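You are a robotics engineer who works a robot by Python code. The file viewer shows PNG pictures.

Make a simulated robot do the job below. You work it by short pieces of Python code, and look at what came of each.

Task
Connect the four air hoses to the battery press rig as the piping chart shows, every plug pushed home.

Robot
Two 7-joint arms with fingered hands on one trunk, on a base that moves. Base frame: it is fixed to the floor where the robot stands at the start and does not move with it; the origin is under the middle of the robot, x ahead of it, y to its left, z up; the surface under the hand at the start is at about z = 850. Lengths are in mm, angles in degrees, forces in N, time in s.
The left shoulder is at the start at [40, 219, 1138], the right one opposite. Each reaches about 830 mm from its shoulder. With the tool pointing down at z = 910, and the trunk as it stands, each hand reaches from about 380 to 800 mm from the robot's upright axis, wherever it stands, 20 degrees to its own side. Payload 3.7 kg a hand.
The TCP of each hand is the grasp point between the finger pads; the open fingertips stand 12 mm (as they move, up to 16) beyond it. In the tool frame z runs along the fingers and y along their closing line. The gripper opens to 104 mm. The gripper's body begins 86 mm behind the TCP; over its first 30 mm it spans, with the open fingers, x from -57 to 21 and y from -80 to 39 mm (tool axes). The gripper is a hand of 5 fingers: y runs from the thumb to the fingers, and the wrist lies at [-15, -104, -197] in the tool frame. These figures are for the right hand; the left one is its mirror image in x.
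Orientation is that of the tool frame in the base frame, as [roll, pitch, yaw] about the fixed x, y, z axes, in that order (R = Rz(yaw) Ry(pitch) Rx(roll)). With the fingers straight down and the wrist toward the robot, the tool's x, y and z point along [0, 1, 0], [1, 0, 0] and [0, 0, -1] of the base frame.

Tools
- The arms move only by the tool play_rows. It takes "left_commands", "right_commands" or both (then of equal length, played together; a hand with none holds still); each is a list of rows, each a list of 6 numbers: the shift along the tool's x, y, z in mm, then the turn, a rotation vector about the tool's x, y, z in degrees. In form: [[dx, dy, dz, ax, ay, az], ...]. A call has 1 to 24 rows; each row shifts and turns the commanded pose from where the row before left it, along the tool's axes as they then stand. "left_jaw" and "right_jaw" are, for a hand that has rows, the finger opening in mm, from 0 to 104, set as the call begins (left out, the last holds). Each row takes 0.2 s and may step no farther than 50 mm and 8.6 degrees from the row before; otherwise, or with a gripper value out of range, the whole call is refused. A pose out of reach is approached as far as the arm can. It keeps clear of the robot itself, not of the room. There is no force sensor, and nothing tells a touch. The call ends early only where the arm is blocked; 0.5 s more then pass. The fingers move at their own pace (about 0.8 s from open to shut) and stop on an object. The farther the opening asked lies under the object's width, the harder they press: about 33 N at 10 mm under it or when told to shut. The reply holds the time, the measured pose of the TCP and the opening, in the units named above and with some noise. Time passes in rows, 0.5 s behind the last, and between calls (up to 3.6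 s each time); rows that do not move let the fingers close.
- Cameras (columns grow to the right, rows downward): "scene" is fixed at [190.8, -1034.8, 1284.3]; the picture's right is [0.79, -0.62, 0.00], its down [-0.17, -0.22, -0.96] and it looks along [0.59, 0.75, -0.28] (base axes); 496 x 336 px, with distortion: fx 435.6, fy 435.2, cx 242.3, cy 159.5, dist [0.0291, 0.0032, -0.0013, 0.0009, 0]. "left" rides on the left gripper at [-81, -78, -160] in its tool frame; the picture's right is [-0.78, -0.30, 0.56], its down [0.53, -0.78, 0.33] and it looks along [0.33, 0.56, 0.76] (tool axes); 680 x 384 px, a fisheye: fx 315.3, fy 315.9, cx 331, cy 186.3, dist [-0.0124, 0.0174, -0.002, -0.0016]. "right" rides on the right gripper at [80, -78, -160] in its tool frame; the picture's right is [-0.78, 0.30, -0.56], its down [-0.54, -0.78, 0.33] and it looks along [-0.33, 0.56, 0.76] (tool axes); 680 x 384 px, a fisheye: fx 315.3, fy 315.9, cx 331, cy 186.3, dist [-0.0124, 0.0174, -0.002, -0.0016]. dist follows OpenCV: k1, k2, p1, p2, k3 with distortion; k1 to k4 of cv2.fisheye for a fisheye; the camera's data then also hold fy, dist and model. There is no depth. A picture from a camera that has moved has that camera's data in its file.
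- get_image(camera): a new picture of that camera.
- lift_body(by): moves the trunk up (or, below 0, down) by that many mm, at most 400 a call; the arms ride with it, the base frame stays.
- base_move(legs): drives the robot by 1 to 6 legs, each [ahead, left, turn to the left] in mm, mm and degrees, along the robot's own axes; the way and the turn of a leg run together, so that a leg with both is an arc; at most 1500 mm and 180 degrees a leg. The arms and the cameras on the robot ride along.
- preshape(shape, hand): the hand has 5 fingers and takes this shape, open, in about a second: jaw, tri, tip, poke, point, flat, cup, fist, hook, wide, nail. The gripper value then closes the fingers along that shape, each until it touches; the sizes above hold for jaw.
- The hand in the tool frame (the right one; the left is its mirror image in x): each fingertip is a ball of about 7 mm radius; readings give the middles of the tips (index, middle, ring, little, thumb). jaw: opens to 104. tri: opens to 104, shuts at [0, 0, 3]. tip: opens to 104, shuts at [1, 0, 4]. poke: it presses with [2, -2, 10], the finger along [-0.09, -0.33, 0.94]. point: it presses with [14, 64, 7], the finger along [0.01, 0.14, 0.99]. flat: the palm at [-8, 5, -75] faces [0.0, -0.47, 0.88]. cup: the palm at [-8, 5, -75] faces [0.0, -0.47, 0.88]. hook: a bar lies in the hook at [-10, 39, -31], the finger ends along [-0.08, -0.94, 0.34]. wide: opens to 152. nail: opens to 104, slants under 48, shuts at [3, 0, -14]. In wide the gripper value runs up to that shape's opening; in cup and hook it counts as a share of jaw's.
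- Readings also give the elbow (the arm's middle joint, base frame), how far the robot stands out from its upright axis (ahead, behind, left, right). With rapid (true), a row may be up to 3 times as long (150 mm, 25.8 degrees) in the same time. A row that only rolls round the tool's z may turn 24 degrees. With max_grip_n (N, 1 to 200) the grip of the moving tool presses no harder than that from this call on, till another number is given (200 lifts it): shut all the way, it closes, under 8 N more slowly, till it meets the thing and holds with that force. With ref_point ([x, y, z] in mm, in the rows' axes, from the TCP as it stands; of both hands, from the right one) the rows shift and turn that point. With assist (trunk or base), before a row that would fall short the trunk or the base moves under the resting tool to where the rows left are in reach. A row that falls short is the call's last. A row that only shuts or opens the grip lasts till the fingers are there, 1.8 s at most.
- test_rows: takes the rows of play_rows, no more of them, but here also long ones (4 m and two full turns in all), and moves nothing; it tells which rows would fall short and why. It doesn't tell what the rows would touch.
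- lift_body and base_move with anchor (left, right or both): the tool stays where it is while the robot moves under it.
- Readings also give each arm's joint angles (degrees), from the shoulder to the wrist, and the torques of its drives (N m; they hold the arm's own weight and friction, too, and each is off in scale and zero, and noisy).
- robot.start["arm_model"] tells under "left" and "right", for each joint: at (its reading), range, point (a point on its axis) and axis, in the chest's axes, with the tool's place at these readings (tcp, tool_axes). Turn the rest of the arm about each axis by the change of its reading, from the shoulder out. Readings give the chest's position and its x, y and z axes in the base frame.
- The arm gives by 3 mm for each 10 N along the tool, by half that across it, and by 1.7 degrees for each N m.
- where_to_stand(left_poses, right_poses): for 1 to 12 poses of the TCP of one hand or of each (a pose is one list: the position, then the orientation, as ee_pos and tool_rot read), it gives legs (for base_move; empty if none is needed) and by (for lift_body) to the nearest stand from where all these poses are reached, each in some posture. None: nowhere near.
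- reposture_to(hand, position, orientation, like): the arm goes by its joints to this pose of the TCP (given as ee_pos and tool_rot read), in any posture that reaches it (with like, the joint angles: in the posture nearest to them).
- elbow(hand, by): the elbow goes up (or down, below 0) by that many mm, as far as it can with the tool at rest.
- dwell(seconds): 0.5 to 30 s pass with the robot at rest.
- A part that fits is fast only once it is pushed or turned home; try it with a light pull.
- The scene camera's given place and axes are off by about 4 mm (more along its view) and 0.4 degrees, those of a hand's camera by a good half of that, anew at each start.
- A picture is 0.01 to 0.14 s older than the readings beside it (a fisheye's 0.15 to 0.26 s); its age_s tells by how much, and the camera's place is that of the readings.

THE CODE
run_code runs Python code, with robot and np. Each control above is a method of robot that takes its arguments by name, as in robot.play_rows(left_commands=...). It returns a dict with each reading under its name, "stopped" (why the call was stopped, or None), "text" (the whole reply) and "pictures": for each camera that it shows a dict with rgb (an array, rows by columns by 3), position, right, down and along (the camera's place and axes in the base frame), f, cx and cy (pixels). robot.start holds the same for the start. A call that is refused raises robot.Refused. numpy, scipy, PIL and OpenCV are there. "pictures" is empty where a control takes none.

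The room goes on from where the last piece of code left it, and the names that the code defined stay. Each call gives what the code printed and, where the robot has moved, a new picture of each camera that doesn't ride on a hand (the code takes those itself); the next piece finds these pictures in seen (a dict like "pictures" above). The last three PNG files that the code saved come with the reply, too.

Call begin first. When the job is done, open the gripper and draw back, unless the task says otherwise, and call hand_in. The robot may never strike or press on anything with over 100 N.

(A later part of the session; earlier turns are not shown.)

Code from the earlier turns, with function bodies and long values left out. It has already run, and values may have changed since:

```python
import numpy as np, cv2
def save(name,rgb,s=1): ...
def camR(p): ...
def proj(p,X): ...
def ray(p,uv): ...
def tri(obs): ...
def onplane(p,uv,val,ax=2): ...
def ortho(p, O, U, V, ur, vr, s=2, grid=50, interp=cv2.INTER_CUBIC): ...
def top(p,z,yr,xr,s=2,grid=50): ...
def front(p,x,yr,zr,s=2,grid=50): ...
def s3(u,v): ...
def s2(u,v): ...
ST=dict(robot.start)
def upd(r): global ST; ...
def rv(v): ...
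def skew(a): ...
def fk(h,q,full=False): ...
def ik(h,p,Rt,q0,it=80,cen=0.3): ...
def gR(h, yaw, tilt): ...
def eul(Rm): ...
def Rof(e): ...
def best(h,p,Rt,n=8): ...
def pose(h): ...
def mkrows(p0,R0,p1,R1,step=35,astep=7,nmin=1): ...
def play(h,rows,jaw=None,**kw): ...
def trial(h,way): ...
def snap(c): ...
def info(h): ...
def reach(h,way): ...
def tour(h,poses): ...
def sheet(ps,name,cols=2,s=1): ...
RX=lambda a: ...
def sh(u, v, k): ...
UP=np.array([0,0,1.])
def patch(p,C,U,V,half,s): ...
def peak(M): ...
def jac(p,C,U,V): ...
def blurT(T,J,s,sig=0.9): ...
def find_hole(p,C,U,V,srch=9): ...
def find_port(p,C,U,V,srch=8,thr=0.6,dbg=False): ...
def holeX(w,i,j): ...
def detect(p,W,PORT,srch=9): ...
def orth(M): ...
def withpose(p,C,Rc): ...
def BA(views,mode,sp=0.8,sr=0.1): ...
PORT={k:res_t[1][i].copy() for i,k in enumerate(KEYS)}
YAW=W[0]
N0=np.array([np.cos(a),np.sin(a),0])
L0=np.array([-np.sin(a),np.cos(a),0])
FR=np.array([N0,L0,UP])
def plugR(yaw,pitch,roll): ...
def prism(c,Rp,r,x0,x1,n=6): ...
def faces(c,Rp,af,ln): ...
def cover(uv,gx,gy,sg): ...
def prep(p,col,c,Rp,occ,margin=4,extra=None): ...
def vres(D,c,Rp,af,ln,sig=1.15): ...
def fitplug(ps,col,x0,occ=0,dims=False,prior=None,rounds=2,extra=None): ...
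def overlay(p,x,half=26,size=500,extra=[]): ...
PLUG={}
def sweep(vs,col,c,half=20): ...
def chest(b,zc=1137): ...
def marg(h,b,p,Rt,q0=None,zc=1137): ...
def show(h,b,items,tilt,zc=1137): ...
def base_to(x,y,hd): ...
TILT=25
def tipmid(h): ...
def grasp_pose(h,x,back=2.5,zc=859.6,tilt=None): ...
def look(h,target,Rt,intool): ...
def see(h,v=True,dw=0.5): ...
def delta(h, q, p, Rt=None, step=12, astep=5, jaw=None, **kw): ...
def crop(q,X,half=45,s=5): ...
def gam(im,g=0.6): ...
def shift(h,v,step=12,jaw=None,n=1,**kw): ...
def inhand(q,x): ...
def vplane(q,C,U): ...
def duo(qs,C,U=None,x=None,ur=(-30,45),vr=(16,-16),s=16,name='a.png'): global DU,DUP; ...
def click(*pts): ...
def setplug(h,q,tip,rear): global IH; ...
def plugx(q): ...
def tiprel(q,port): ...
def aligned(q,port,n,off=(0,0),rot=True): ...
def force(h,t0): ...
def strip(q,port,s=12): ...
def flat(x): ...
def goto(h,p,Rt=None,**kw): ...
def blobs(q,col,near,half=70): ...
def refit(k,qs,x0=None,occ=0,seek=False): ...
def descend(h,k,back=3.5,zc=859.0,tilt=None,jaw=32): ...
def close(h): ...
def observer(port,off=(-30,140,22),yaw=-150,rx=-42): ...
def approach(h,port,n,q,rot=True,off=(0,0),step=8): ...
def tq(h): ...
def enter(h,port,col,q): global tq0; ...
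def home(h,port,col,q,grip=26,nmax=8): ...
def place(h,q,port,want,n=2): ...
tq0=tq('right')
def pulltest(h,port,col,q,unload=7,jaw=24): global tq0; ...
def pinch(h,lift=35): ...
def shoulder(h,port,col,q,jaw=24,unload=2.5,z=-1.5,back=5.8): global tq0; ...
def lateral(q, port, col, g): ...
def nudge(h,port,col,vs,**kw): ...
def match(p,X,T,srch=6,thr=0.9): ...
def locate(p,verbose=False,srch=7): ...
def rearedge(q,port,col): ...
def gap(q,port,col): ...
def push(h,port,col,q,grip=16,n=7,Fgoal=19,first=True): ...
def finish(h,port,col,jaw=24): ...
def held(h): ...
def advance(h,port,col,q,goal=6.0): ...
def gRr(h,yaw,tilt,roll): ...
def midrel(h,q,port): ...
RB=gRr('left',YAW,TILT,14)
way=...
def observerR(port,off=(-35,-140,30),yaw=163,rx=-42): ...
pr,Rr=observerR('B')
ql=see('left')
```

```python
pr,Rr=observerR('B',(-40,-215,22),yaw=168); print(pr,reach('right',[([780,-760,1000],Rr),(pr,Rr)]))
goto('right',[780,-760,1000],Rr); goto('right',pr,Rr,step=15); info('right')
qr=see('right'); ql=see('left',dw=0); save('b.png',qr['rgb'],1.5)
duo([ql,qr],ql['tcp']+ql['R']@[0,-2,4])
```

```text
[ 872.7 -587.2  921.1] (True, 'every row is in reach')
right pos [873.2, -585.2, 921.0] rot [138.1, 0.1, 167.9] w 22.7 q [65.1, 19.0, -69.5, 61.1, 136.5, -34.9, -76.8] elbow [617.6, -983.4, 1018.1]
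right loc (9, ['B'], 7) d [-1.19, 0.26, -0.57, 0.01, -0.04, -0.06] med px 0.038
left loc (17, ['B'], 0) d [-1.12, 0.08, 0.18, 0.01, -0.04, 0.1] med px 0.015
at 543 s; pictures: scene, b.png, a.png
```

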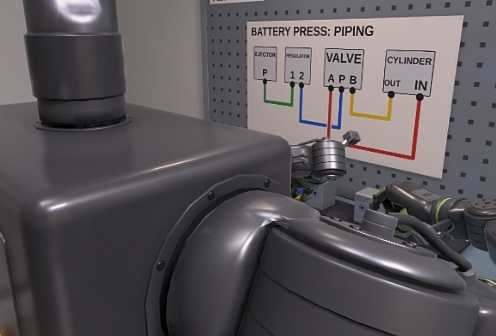

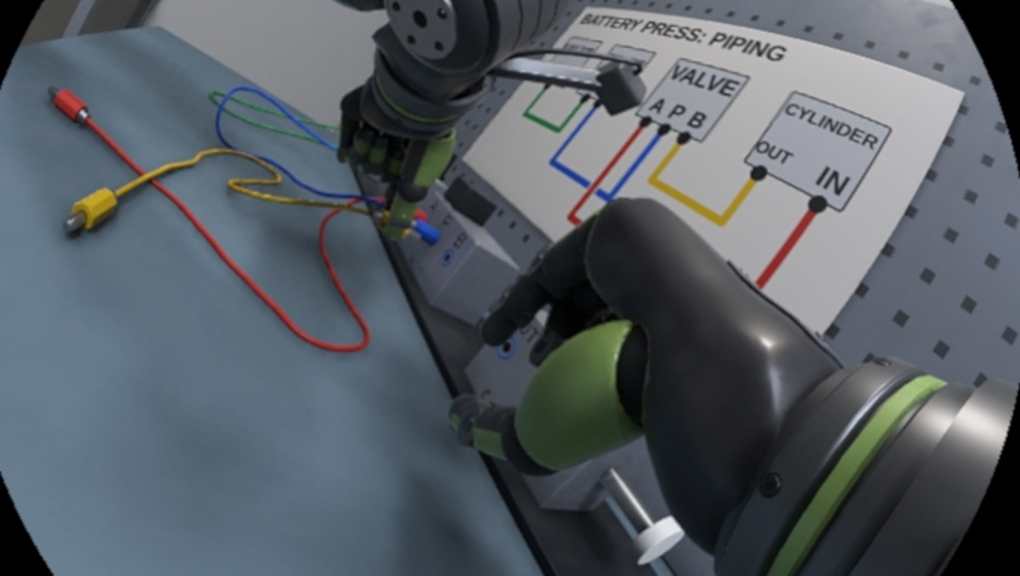

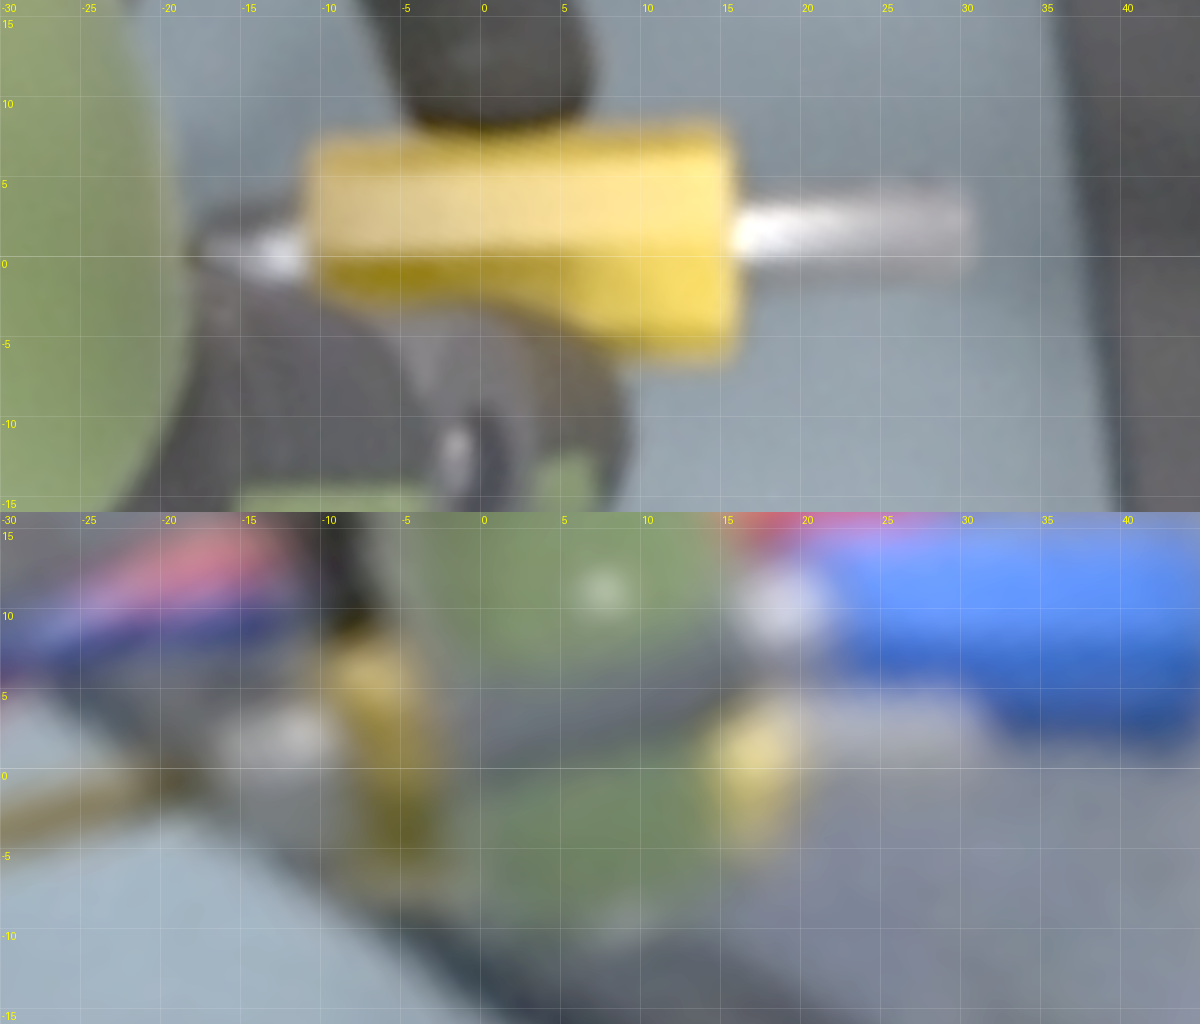

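```python
tip,e1=click((978,229),(970,746)); rear,e2=click((308,256),(335,768)); print(e1,e2)
setplug('left',ql,tip,rear)
ql=approach('left','B',-15,ql); ql=approach('left','B',-8,ql); info('left')
qr=see('right',dw=0)
duo([ql,qr],PORT['B']-N0*30,x=plugx(ql)); save('b.png',gam(crop(ql,ql['tcp'],80,5)))
```

```text
[[0.0, 0.0], [-0.0, -0.0]] [[1.1, 0.3], [-0.3, -0.5]]
len 41.3 yaw-rel 3.1 pitch 0.7 in hand [-28.47, -0.56, 16.58] [-0.903, 0.053, 0.427]
tip [-14.87, -1.91, 0.64]
tip [-8.62, 1.48, 0.02]
left pos [891.8, -366.4, 902.4] rot [164.9, 23.7, 177.0] w 9.4 q [70.6, 23.6, -73.1, 69.1, 15.2, -104.5, 127.4] elbow [556.8, -350.0, 1046.4]
right loc (9, ['B'], 7) d [-1.32, 0.18, -0.46, 0.02, -0.05, -0.06] med px 0.043
at 546 s; pictures: scene, a.png, b.png
```

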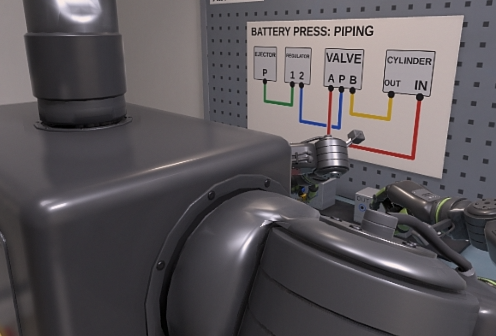

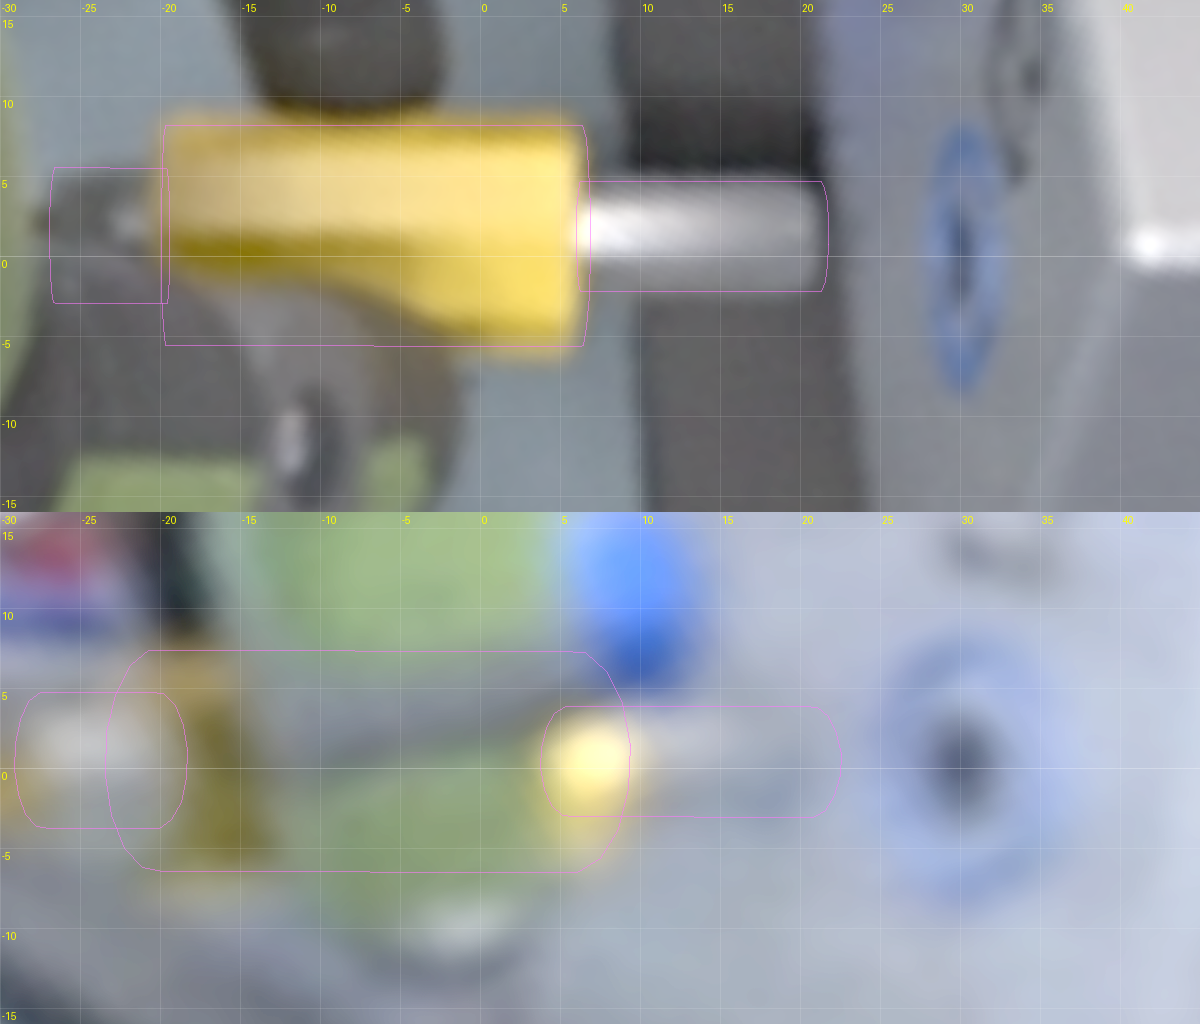

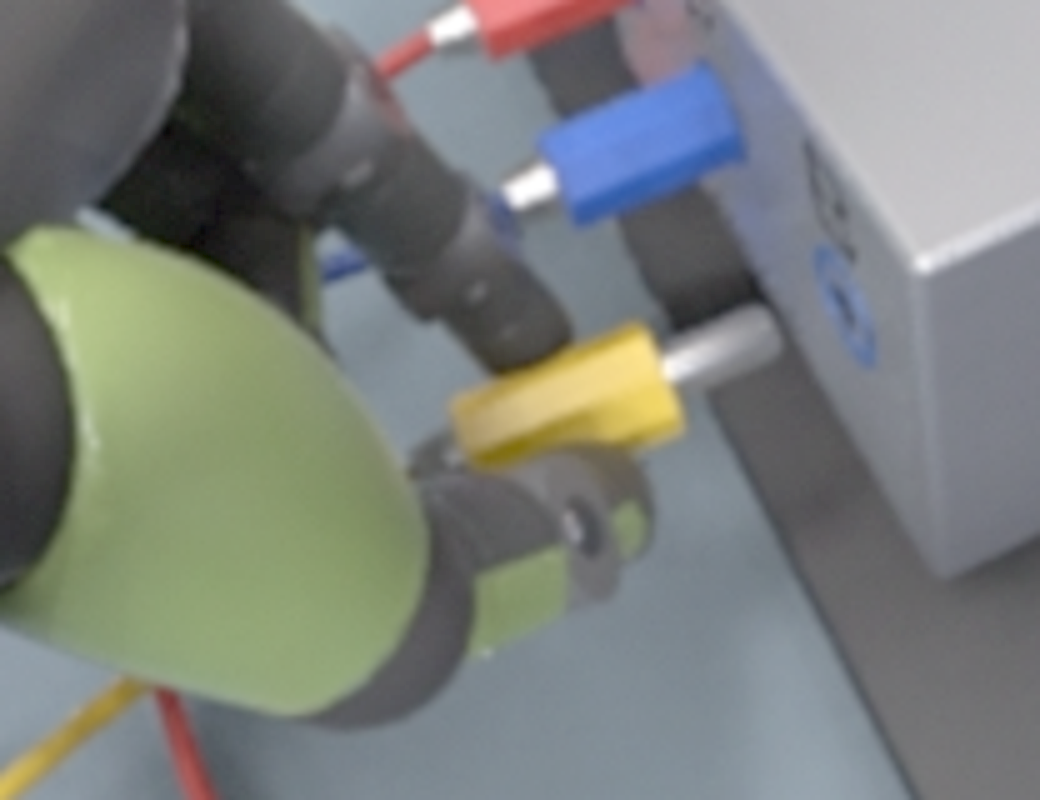

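```python
def centre(h,port,q,n=-4):
    for i in range(3):
        t=tiprel(q,port)
        if np.hypot(t[1],t[2])<0.6 and abs(t[0]-n)<2: break
        shift(h,FR.T@np.array([n-t[0],-0.7*t[1],-0.7*t[2]]),step=3); q=see(h,False); print('tip',tiprel(q,port))
    return q
ql=centre('left','B',ql)
ql=enter('left','B','yellow',ql)
if gap(ql,'B','yellow')<11.5: ql=advance('left','B','yellow',ql)
```

```text
tip [-4.59, -0.28, 0.99]
tip [-3.31, -0.03, 0.55]
tip [-3.19, -0.02, -0.3]
tip [2.34, 0.15, -0.48] F [0.3, -0.2, -0.0] gap 13.25 w 8.3 [-0.8, 9.9, 4.1] [-1.7, -14.4, 3.5]
tip [6.64, 0.35, 0.09] F [4.1, -0.7, -0.1] gap 9.75 w 8.7 [-0.8, 9.9, 4.1] [-1.7, -14.4, 3.5]
tip [8.93, -0.12, -0.18] F [5.3, -1.3, 0.1] gap 7.5 w 8.0 [-0.8, 9.9, 4.1] [-2.2, -12.9, 3.4]
tip [11.93, -0.4, -0.26] F [10.6, -0.9, -1.6] gap 5.0 w 8.0 [-0.8, 9.9, 4.1] [-0.6, -13.4, 3.1]
at 554 s; pictures: scene, a.png, b.png
```

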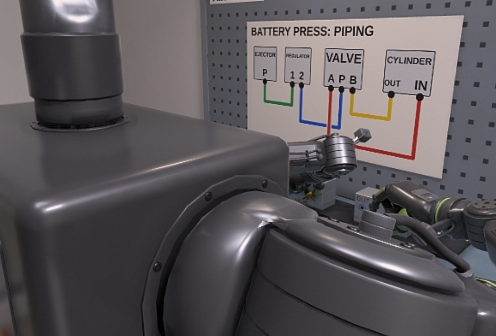

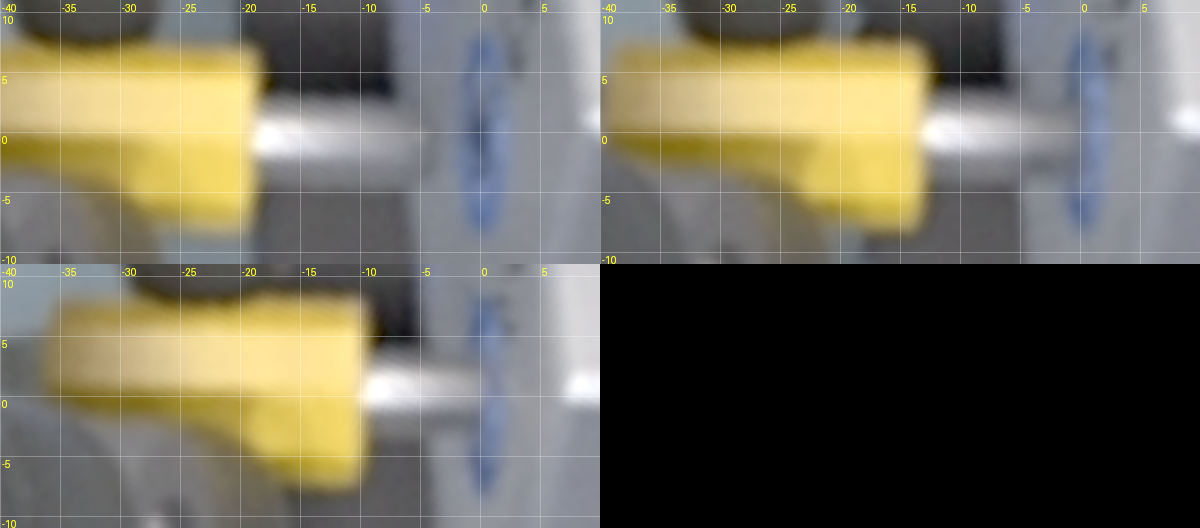

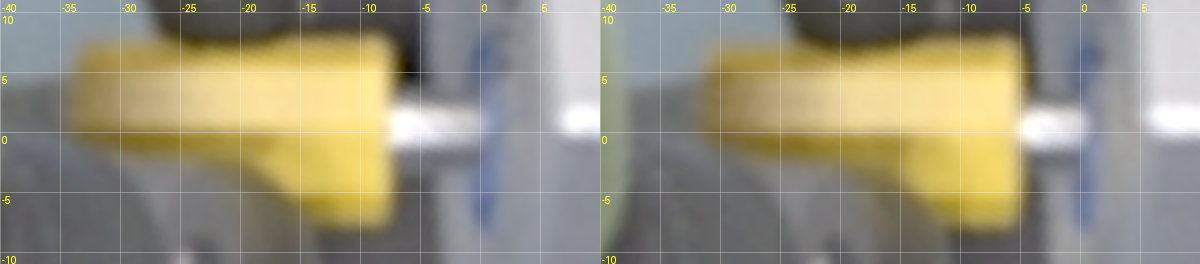

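```python
def shoulder(h,port,col,q,jaw=24,unload=2.5,z=-1.5,back=5.8,l=-0.2):
    global tq0
    shift(h,-N0*unload,step=3); play(h,[[0]*6]*3,jaw=jaw); q=see(h,False); g=gap(q,port,col); print('free gap',g)
    assert g<9
    q=place(h,q,port,[-(g+26+back),l,z],3); tq0=tq(h)
    play(h,[[0]*6]*3,jaw=0,max_grip_n=12); q=see(h,False)
    f=ST[h+'_fingertips']; print('w',ST[h+'_grip_width'],f[0],f[4],midrel(h,q,port),'gap',gap(q,port,col))
    save('b.png',strip(q,port)); return q
ql=shoulder('left','B','yellow',ql,jaw=22,unload=3,z=-1.2,back=5.6,l=0.4)
if gap(ql,'B','yellow')<8: ql=push('left','B','yellow',ql,n=8)
```

```text
free gap 4.75
mid [-36.4   0.1  -0.8]
w 3.5 [-0.1, 8.3, 4.6] [0.2, -9.6, 3.8] [-36.9   0.3  -0.4] gap 4.5
cmd [ 5.  -1.3 -0.2] mid [-35.3  -0.5   0.2] F [11.6, -0.9, -2.9] gap 3.0 lat [-0.1 -0.6] w 1.9 [-1.0, 7.1, 4.1] [3.4, -10.1, 2.7]
cmd [ 7.2 -2.3  0.4] mid [-34.9  -0.8   0.1] F [16.3, -1.0, -3.1] gap 3.0 lat [-0.1 -0.6] w 2.0 [-1.0, 7.1, 4.1] [4.6, -9.8, 1.6]
cmd [ 8.  -3.3  1. ] mid [-34.2  -1.7   0.6] F [18.3, -2.5, -2.5] gap 2.75 lat [-0.2 -0.6] w 2.0 [-1.3, 7.8, 3.8] [3.9, -9.2, 1.9]
cmd [ 8.2 -3.9  1.5] mid [-32.6  -2.2   1. ] F [15.2, -3.2, -2.0] gap 1.0 lat [-0.1 -0.6] w 2.1 [-1.3, 7.8, 3.8] [3.9, -9.2, 1.9]
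cmd [ 9.4 -4.1  1.9] mid [-32.1  -2.3   1. ] F [14.0, -3.0, -1.6] gap 0.25 lat [-0.1 -0.6] w 2.0 [-1.3, 7.8, 3.8] [3.9, -9.2, 1.9]
cmd [10.7 -4.1  2.3] mid [-30.5  -1.9   1.1] F [15.0, -2.1, -1.9] gap -0.5 lat [ 0.  -0.4] w 2.0 [-1.3, 7.8, 3.8] [3.9, -9.2, 1.9]
at 564 s; pictures: scene, b.png, a.png
```

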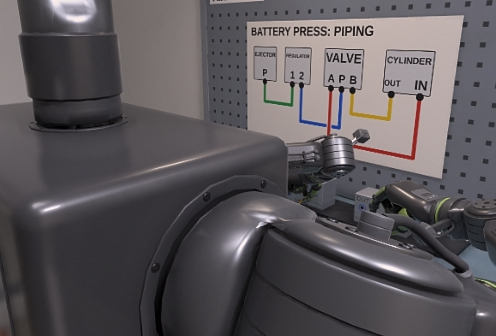

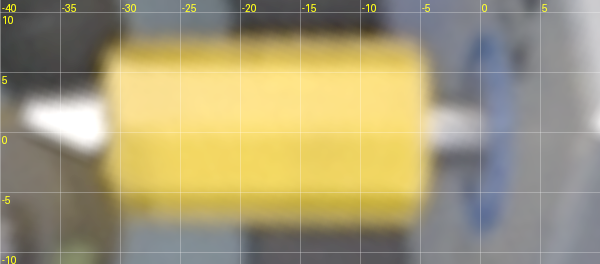

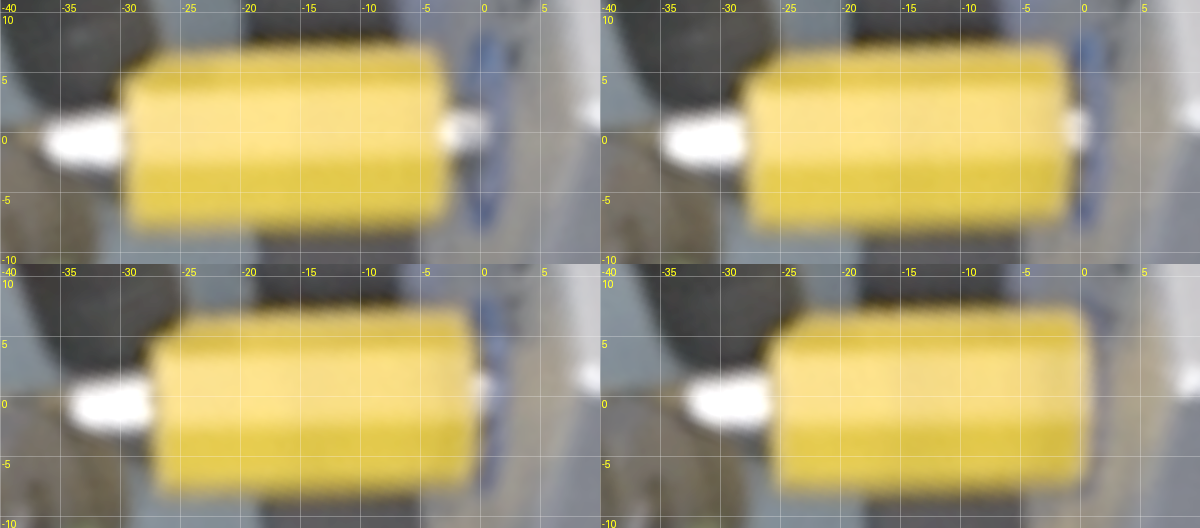

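```python
def finish(h,port,col,jaw=24,dz=0,press=1.5):
    sg=1 if h=='right' else -1
    shift(h,N0*press,step=2); q=see(h,False); print('press',gap(q,port,col),rearedge(q,port,col),force(h,tq0),midrel(h,q,port))
    shift(h,-N0*3.5-L0*2*sg+UP*dz,step=3)
    return pulltest(h,port,col,q,unload=4,jaw=jaw)
ql=finish('left','B','yellow',jaw=22,dz=-1,press=1.8)
goto('right',[780,-780,1020],Rr); goto('right',[700,-930,1100],gR('right',120,0))
goto('left',[820,-420,1000],gR('left',-35,20))
goto('left',[720,-450,970],gR('left',-95,15),jaw=32); info('left')
ql=see('left'); save('b.png',ql['rgb'],1.5); print(blobs(ql,'yellow',PLUG['y1']),blobs(ql,'red',PLUG['r2']))
```

```text
press -0.5 25.5 [17.1, -3.0, -1.4] [-30.   -1.7   1.4]
mid [-14.7  -0.8  -1.3]
pull: gap -0.0 -> -0.0 F [-7.8, 0.1, 1.8] [-16.   -1.2  -0.8] 10.6
final gap -0.25
left pos [718.7, -450.8, 970.0] rot [179.9, 14.4, 85.0] w 29.8 q [66.0, 65.0, -57.5, 117.3, 72.3, -66.6, 44.1] elbow [397.9, -196.8, 1089.2]
left loc (31, ['OUT', 'IN'], 8) d [-0.88, -0.16, 0.51, -0.06, 0.06, 0.05] med px 0.029
[(array([ 685. , -504.2]), np.float64(85.01308860596221))] []
at 589 s; pictures: scene, a.png, b.png
```

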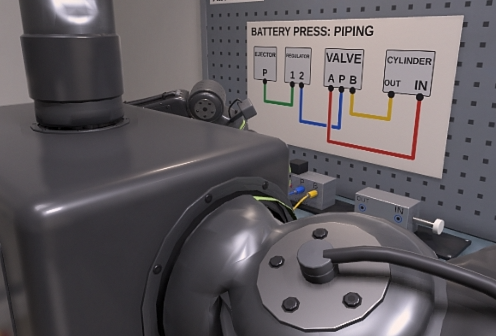

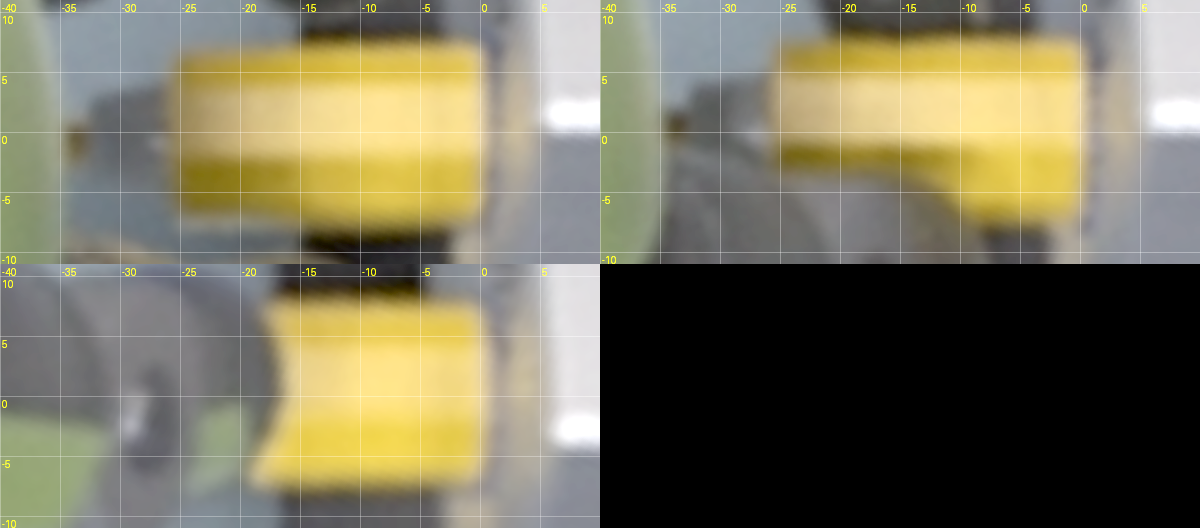

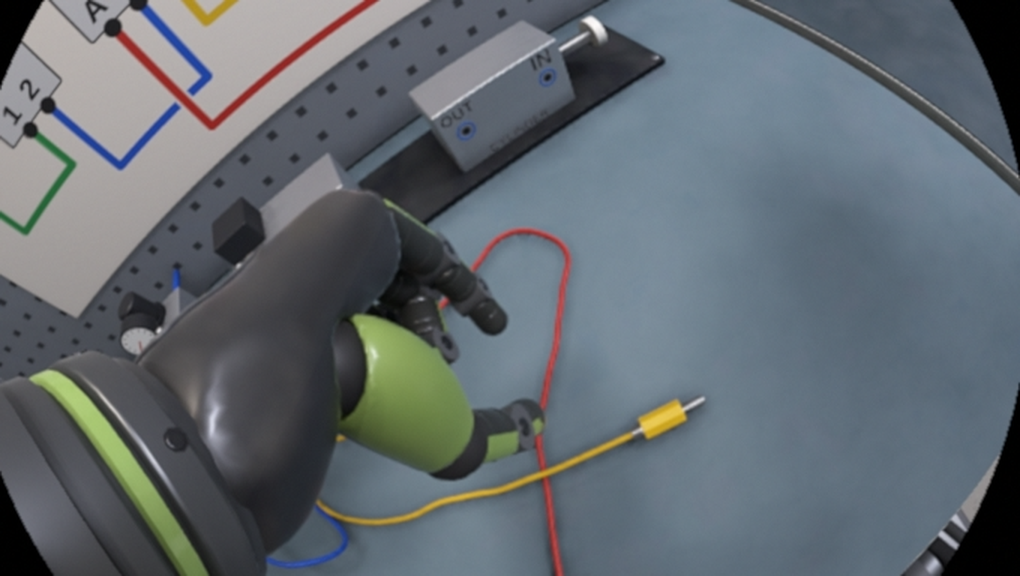

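```python
x=refit('y1',[ql],seek=True,x0=[685,-504,858,-94,0,0])
ql=descend('left','y1',back=2.5,zc=859.0)
```

```text
blob [ 684.9 -504.2  858.3  -94.9    0.     0. ]
y1 [ 685.2 -503.5  858.2  -93.4   -6.3  -10.5] 0.6
left loc (6, ['OUT'], 0) d [-1.29, -0.49, 0.52, 0.06, -0.01, 0.04] med px 0.038
[ 0.4 -0.6  5.8]
[0.5 0.5 2.8]
[-0.6  0.4  1. ]
left pos [686.7, -497.9, 862.7] rot [-179.7, 25.4, 86.2] w 30.1 q [47.8, 65.9, -61.8, 121.0, 59.5, -46.3, 54.6] elbow [368.7, -199.6, 1046.6]
at 594 s; pictures: scene, a.png
```

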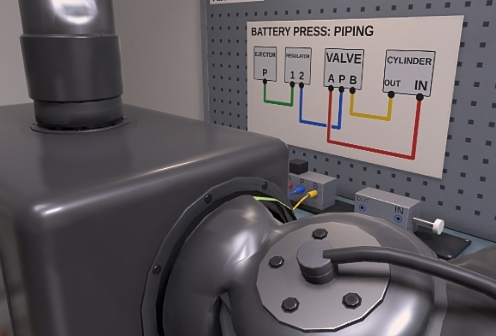

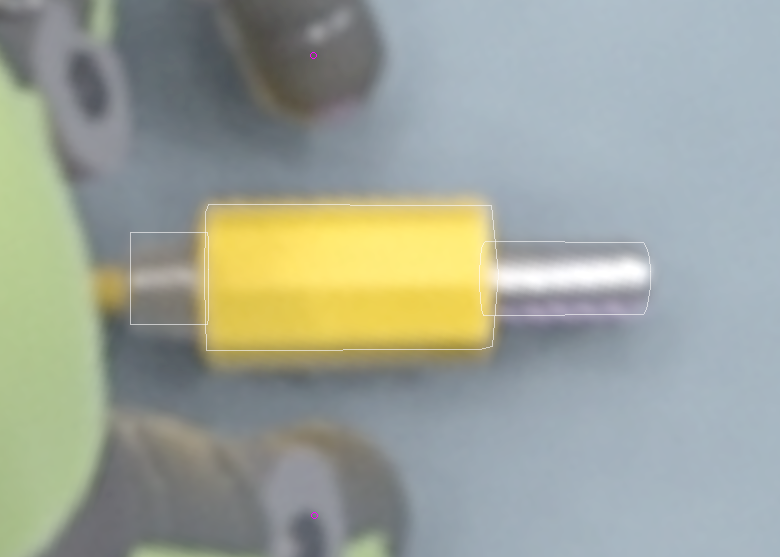

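```python
shift('left',[0,0,-0.7])
pinch('left')
way=[([730,-580,925],gR('left',-75,TILT)),([810,-570,930],gR('left',-40,TILT)),([860,-520,920],gR('left',-8,TILT)),(PORT['OUT']-N0*65+[0,0,5],gR('left',YAW,TILT))]
print(reach('left',way+[(PORT['OUT']-N0*5+[0,0,4],gR('left',YAW,TILT))]))
for w in way:
    goto('left',*w,step=15); held('left')
info('left')
pr,Rr=observerR('OUT',(-38,-145,28),yaw=165); print(pr,reach('right',[([790,-800,1010],Rr),(pr,Rr)]))
goto('right',[790,-800,1010],Rr); goto('right',pr,Rr,step=15); info('right')
qr=see('right'); ql=see('left',dw=0); save('b.png',qr['rgb'],1.5)
duo([ql,qr],ql['tcp']+ql['R']@[0,-2,4])
```

```text
w 4.2 [-0.8, 11.6, 5.6] [-0.1, -14.7, 3.5]
w 8.1 [-1.0, 9.5, 4.2] [-0.6, -14.4, 2.5]
(True, 'every row is in reach')
w 8.2 [-1.0, 9.5, 4.2] [-1.7, -14.6, 3.4]
w 8.7 [-1.0, 9.5, 4.2] [-1.7, -14.6, 3.4]
w 8.4 [-1.0, 9.5, 4.2] [-1.4, -14.9, 2.8]
w 8.4 [-1.0, 9.5, 4.2] [-1.4, -14.9, 2.8]
left pos [880.2, -497.4, 903.6] rot [-179.9, 25.2, -173.5] w 8.4 q [67.3, 10.3, -62.4, 69.1, 15.7, -113.2, 135.2] elbow [572.7, -423.1, 1027.0]
[ 881.2 -644.6  927. ] (True, 'every row is in reach')
right pos [879.9, -645.2, 925.7] rot [138.3, 0.1, 164.8] w 22.7 q [64.3, 27.6, -68.4, 67.2, 137.4, -34.9, -75.5] elbow [605.5, -1031.0, 1021.1]
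right loc (26, ['OUT', 'IN'], 6) d [0.06, 0.34, -0.05, 0.1, -0.03, -0.09] med px 0.055
left loc (12, ['OUT', 'IN'], 0) d [-0.8, -0.36, 0.14, 0.07, -0.02, 0.01] med px 0.036
at 610 s; pictures: scene, b.png, a.png
```

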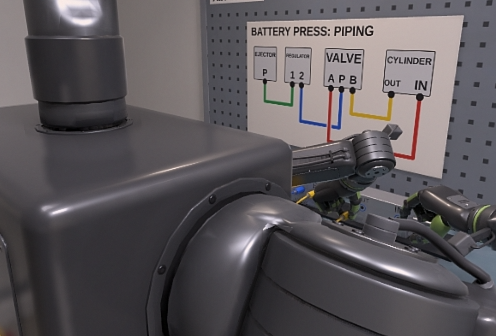

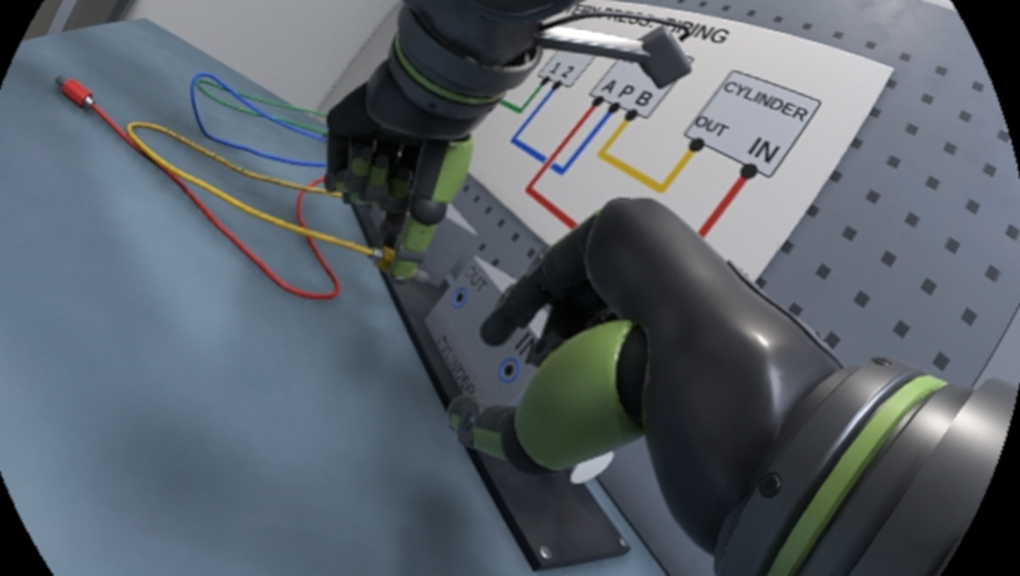

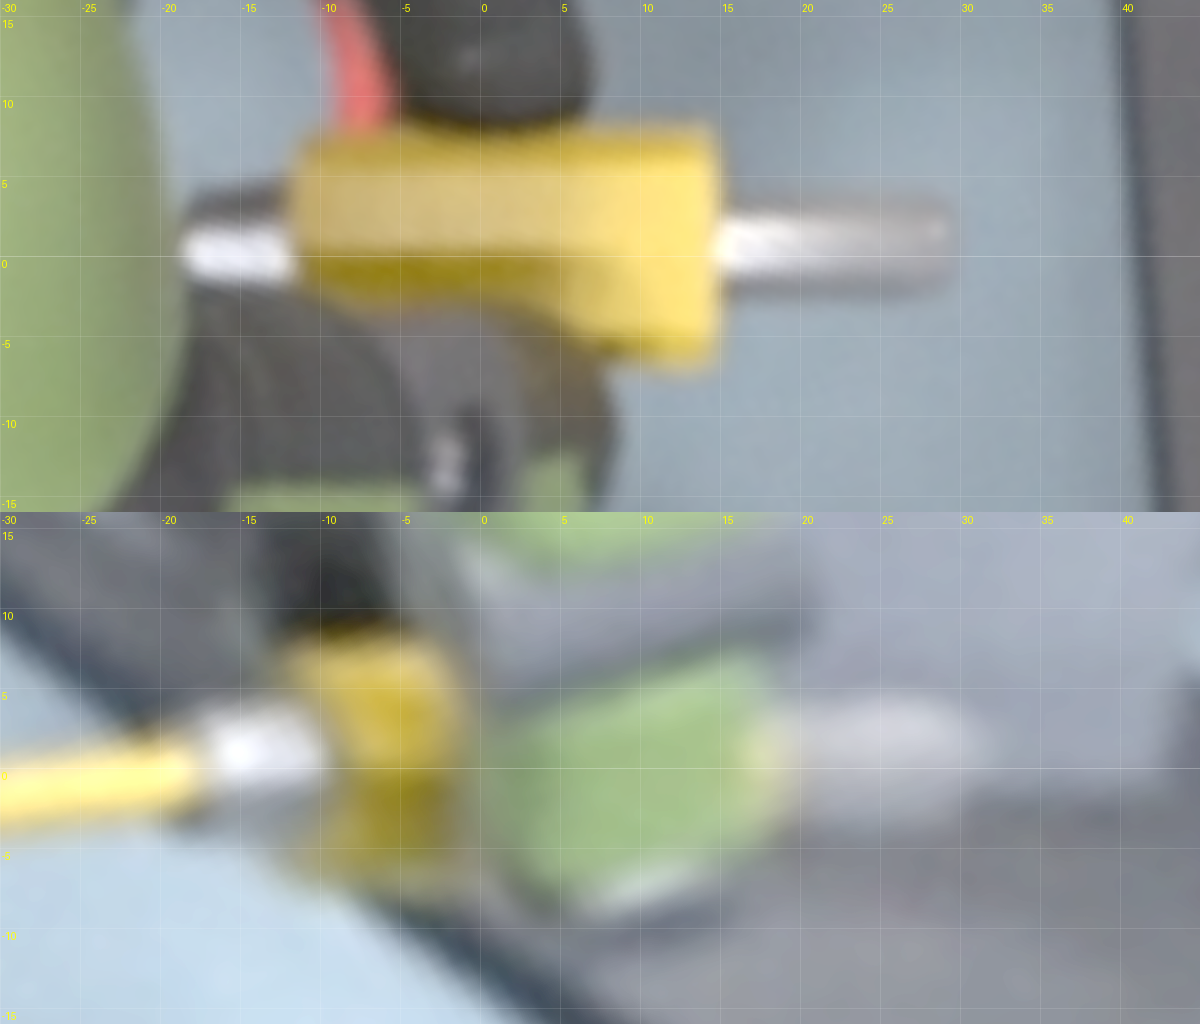

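```python
tip,e1=click((955,243),(948,757)); rear,e2=click((293,252),(310,763)); print(e1,e2)
setplug('left',ql,tip,rear)
ql=approach('left','OUT',-13,ql); ql=centre('left','OUT',ql,-7); info('left')
qr=see('right',dw=0)
duo([ql,qr],PORT['OUT']-N0*30,x=plugx(ql))
```

```text
[[-0.1, -0.0], [0.0, 0.0]] [[0.7, 0.2], [-0.3, -0.3]]
len 40.9 yaw-rel 1.4 pitch -0.2 in hand [-27.0, -1.19, 16.21] [-0.903, 0.027, 0.43]
tip [-12.06, -0.06, 0.09]
tip [-7.57, 0.05, 0.09]
left pos [908.8, -493.6, 901.8] rot [179.9, 25.7, -174.9] w 8.4 q [69.3, 7.8, -62.3, 60.7, 14.9, -107.1, 132.3] elbow [581.6, -437.9, 1036.0]
right loc (25, ['OUT', 'IN'], 6) d [0.18, 0.49, -0.14, 0.1, -0.04, -0.11] med px 0.051
at 613 s; pictures: scene, a.png
```

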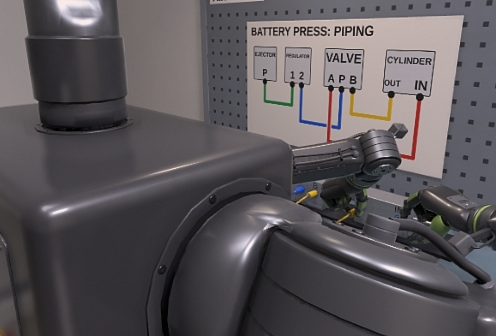

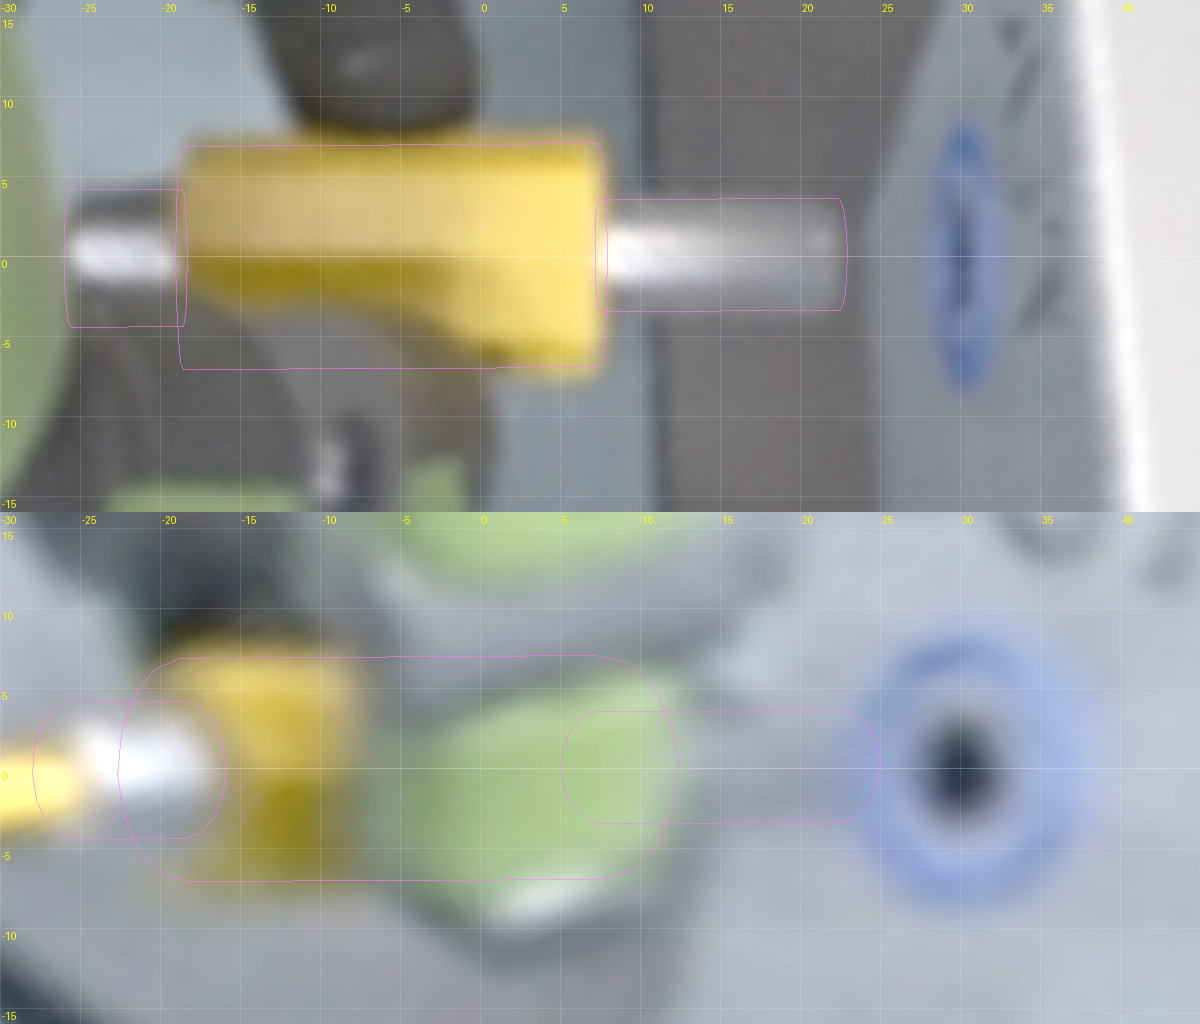

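```python
ql=enter('left','OUT','yellow',ql)
if gap(ql,'OUT','yellow')<11.5: ql=advance('left','OUT','yellow',ql)
```

```text
tip [-3.57, -0.15, -0.51]
tip [1.78, -0.48, 0.72] F [0.2, 0.1, 0.0] gap 13.0 w 8.4 [-1.0, 9.5, 4.2] [-1.4, -14.9, 2.8]
tip [5.44, 0.44, -0.09] F [2.6, -1.0, 0.1] gap 10.5 w 8.3 [-0.9, 11.1, 3.8] [0.2, -12.9, 3.1]
tip [7.33, 0.29, -0.13] F [9.5, -2.6, -0.4] gap 9.5 w 7.8 [-2.2, 10.7, 3.0] [0.1, -11.7, 2.9]
tip [10.42, 0.19, -0.63] F [12.5, -1.6, -2.1] gap 6.25 w 7.8 [-2.2, 10.7, 3.0] [0.1, -11.7, 2.9]
tip [12.16, -0.21, -0.14] F [14.9, -2.5, -2.0] gap 6.0 w 7.7 [-2.2, 10.7, 3.0] [0.8, -12.3, 1.9]
halt
at 619 s; pictures: scene, a.png, b.png
```

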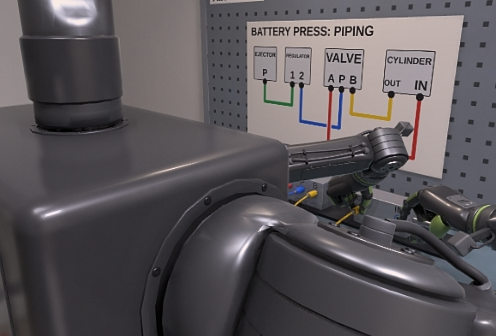

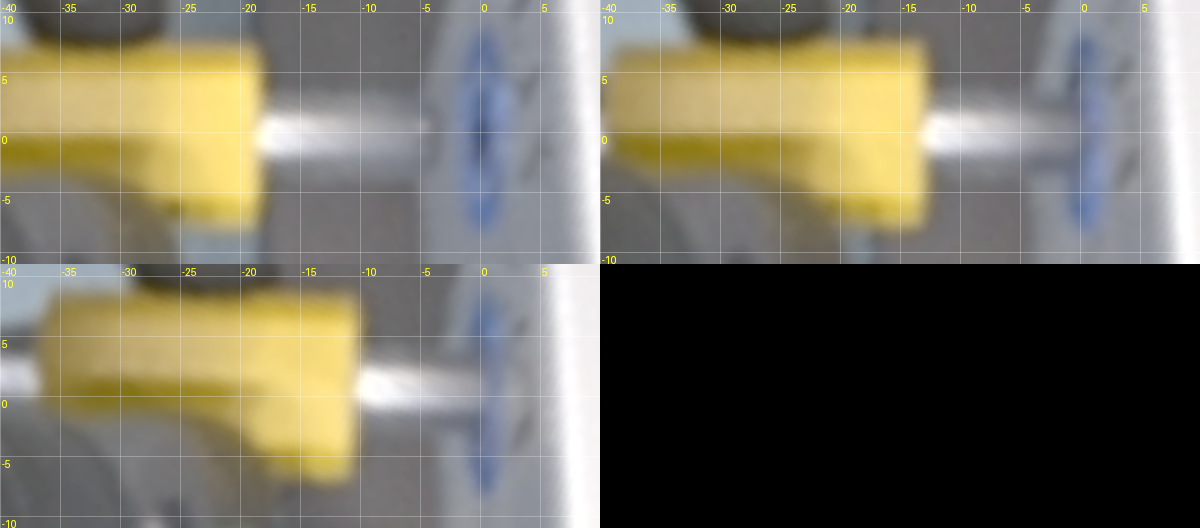

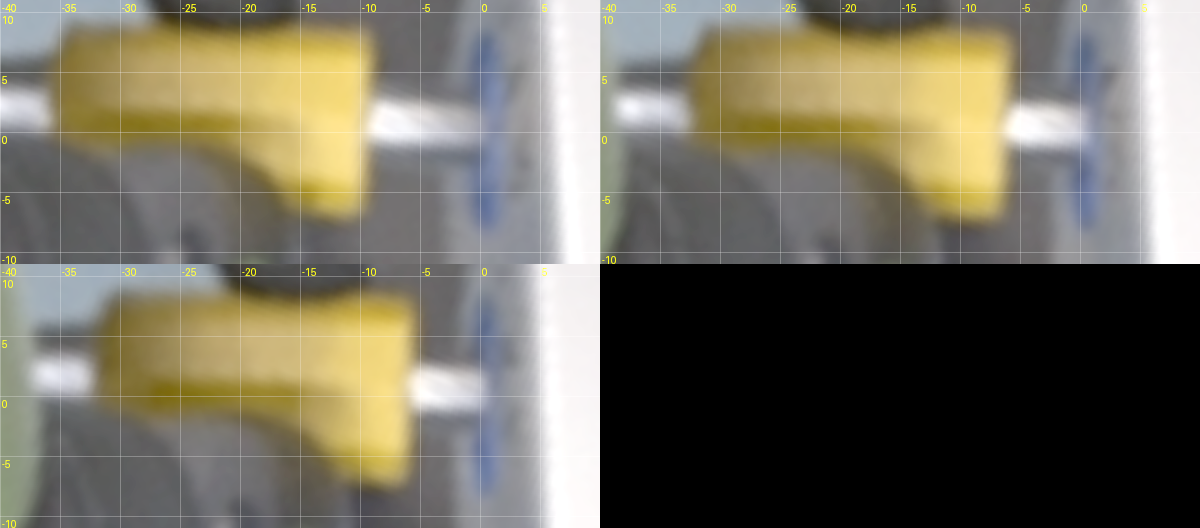

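```python
ql=shoulder('left','OUT','yellow',ql,jaw=24,unload=4,z=-1.5,back=5.6,l=0.2)
if gap(ql,'OUT','yellow')<8: ql=push('left','OUT','yellow',ql,n=9)
```

```text
free gap 4.75
mid [-36.5   0.3  -1.2]
w 5.9 [-1.1, 8.3, 4.8] [0.3, -10.6, 3.0] [-37.    0.1  -1.2] gap 4.25
cmd [ 5.  -1.3 -0.2] mid [-35.9  -0.2  -0.9] F [8.7, -2.4, -0.3] gap 4.25 lat [0. 0.] w 4.4 [-1.1, 8.3, 4.8] [-0.2, -9.8, 1.9]
cmd [ 8.  -1.9 -0.2] mid [-34.8  -0.7  -0.4] F [17.4, -3.4, -1.2] gap 3.5 lat [0.1 0.1] w 4.0 [-1.1, 8.3, 4.8] [1.5, -9.4, 0.8]
cmd [ 8.5 -2.  -0.1] mid [-34.3  -0.4  -0.8] F [17.6, -3.4, -1.0] gap 3.25 lat [0. 0.] w 4.0 [-1.1, 8.3, 4.8] [0.7, -8.1, 2.0]
cmd [ 8.9 -2.1  0. ] mid [-32.7  -0.9  -0.4] F [14.5, -3.5, -0.7] gap 1.25 lat [ 0.1 -0.1] w 4.0 [-1.4, 8.8, 3.6] [0.7, -8.1, 2.0]
cmd [10.2 -2.2  0.1] mid [-31.1  -1.1  -0.7] F [14.4, -3.4, -1.0] gap -0.25 lat [ 0.  -0.4] w 4.0 [-0.9, 8.3, 4.5] [0.7, -8.1, 2.0]
cmd [11.6 -2.2  0.2] mid [-30.4  -0.7  -0.5] F [16.6, -3.3, -1.0] gap -0.5 lat [0.1 0.1] w 4.0 [-1.1, 8.9, 4.3] [0.7, -8.1, 2.0]
at 631 s; pictures: scene, b.png, a.png
```

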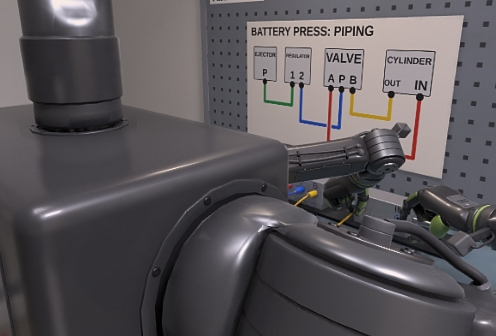

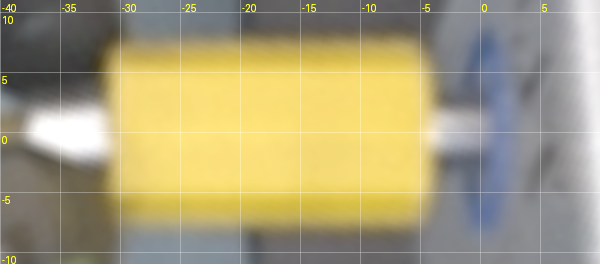

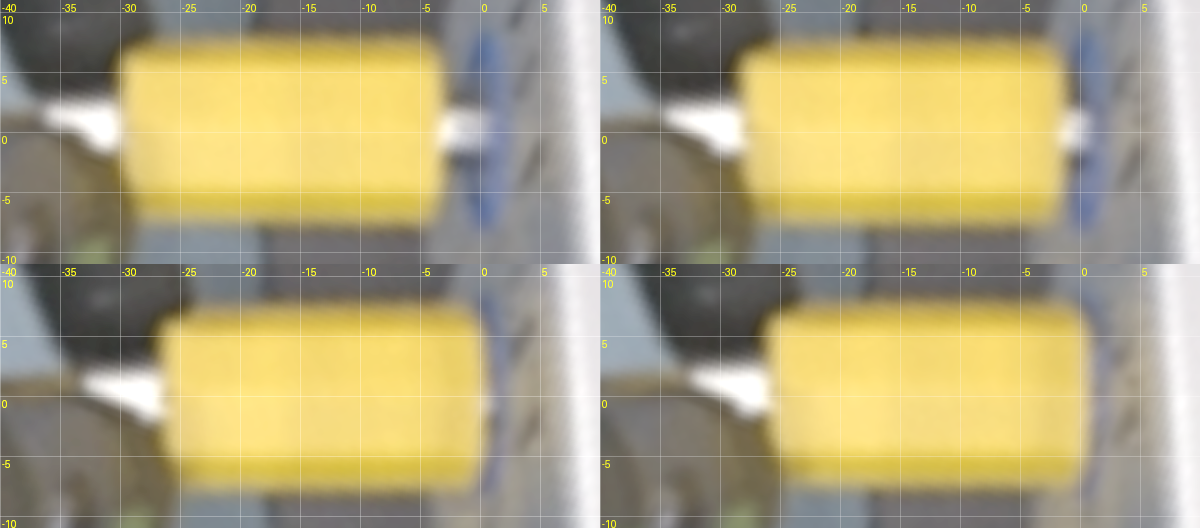

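```python
ql=finish('left','OUT','yellow',press=1.8)
goto('right',[790,-800,1020],Rr); goto('right',[700,-940,1100],gR('right',120,0))
goto('left',[830,-500,1000],gR('left',-35,20))
goto('left',[720,-440,1020],gR('left',-110,10),jaw=32)
q0=see('left'); save('c.png',q0['rgb'],1.5)
goto('left',[660,-390,970],gR('left',-170,15)); info('left')
ql=see('left'); save('b.png',ql['rgb'],1.5); print(blobs(ql,'red',PLUG['r2']))
```

```text
press -0.5 25.75 [20.1, -3.5, -1.2] [-30.   -0.7  -0.3]
mid [-15.2  -0.4  -0.8]
pull: gap -0.25 -> -0.25 F [-7.8, 1.1, 1.1] [-16.5   0.1  -1.3] 12.3
final gap -0.25
left loc (16, ['IN'], 10) d [-1.53, 0.32, 0.42, 0.05, 0.05, 0.02] med px 0.038
left pos [659.4, -390.3, 969.4] rot [179.8, 14.8, 9.7] w 33.6 q [62.0, 55.8, -44.3, 86.5, 112.5, -101.3, -48.6] elbow [433.7, -220.9, 1062.9]
left loc (32, [], 1) d [-1.49, 0.14, 0.51, -0.02, 0.01, 0.05] med px 0.031
[(array([ 600.9, -401.6]), np.float64(167.3481832948973))]
at 657 s; pictures: scene, a.png, c.png, b.png
```

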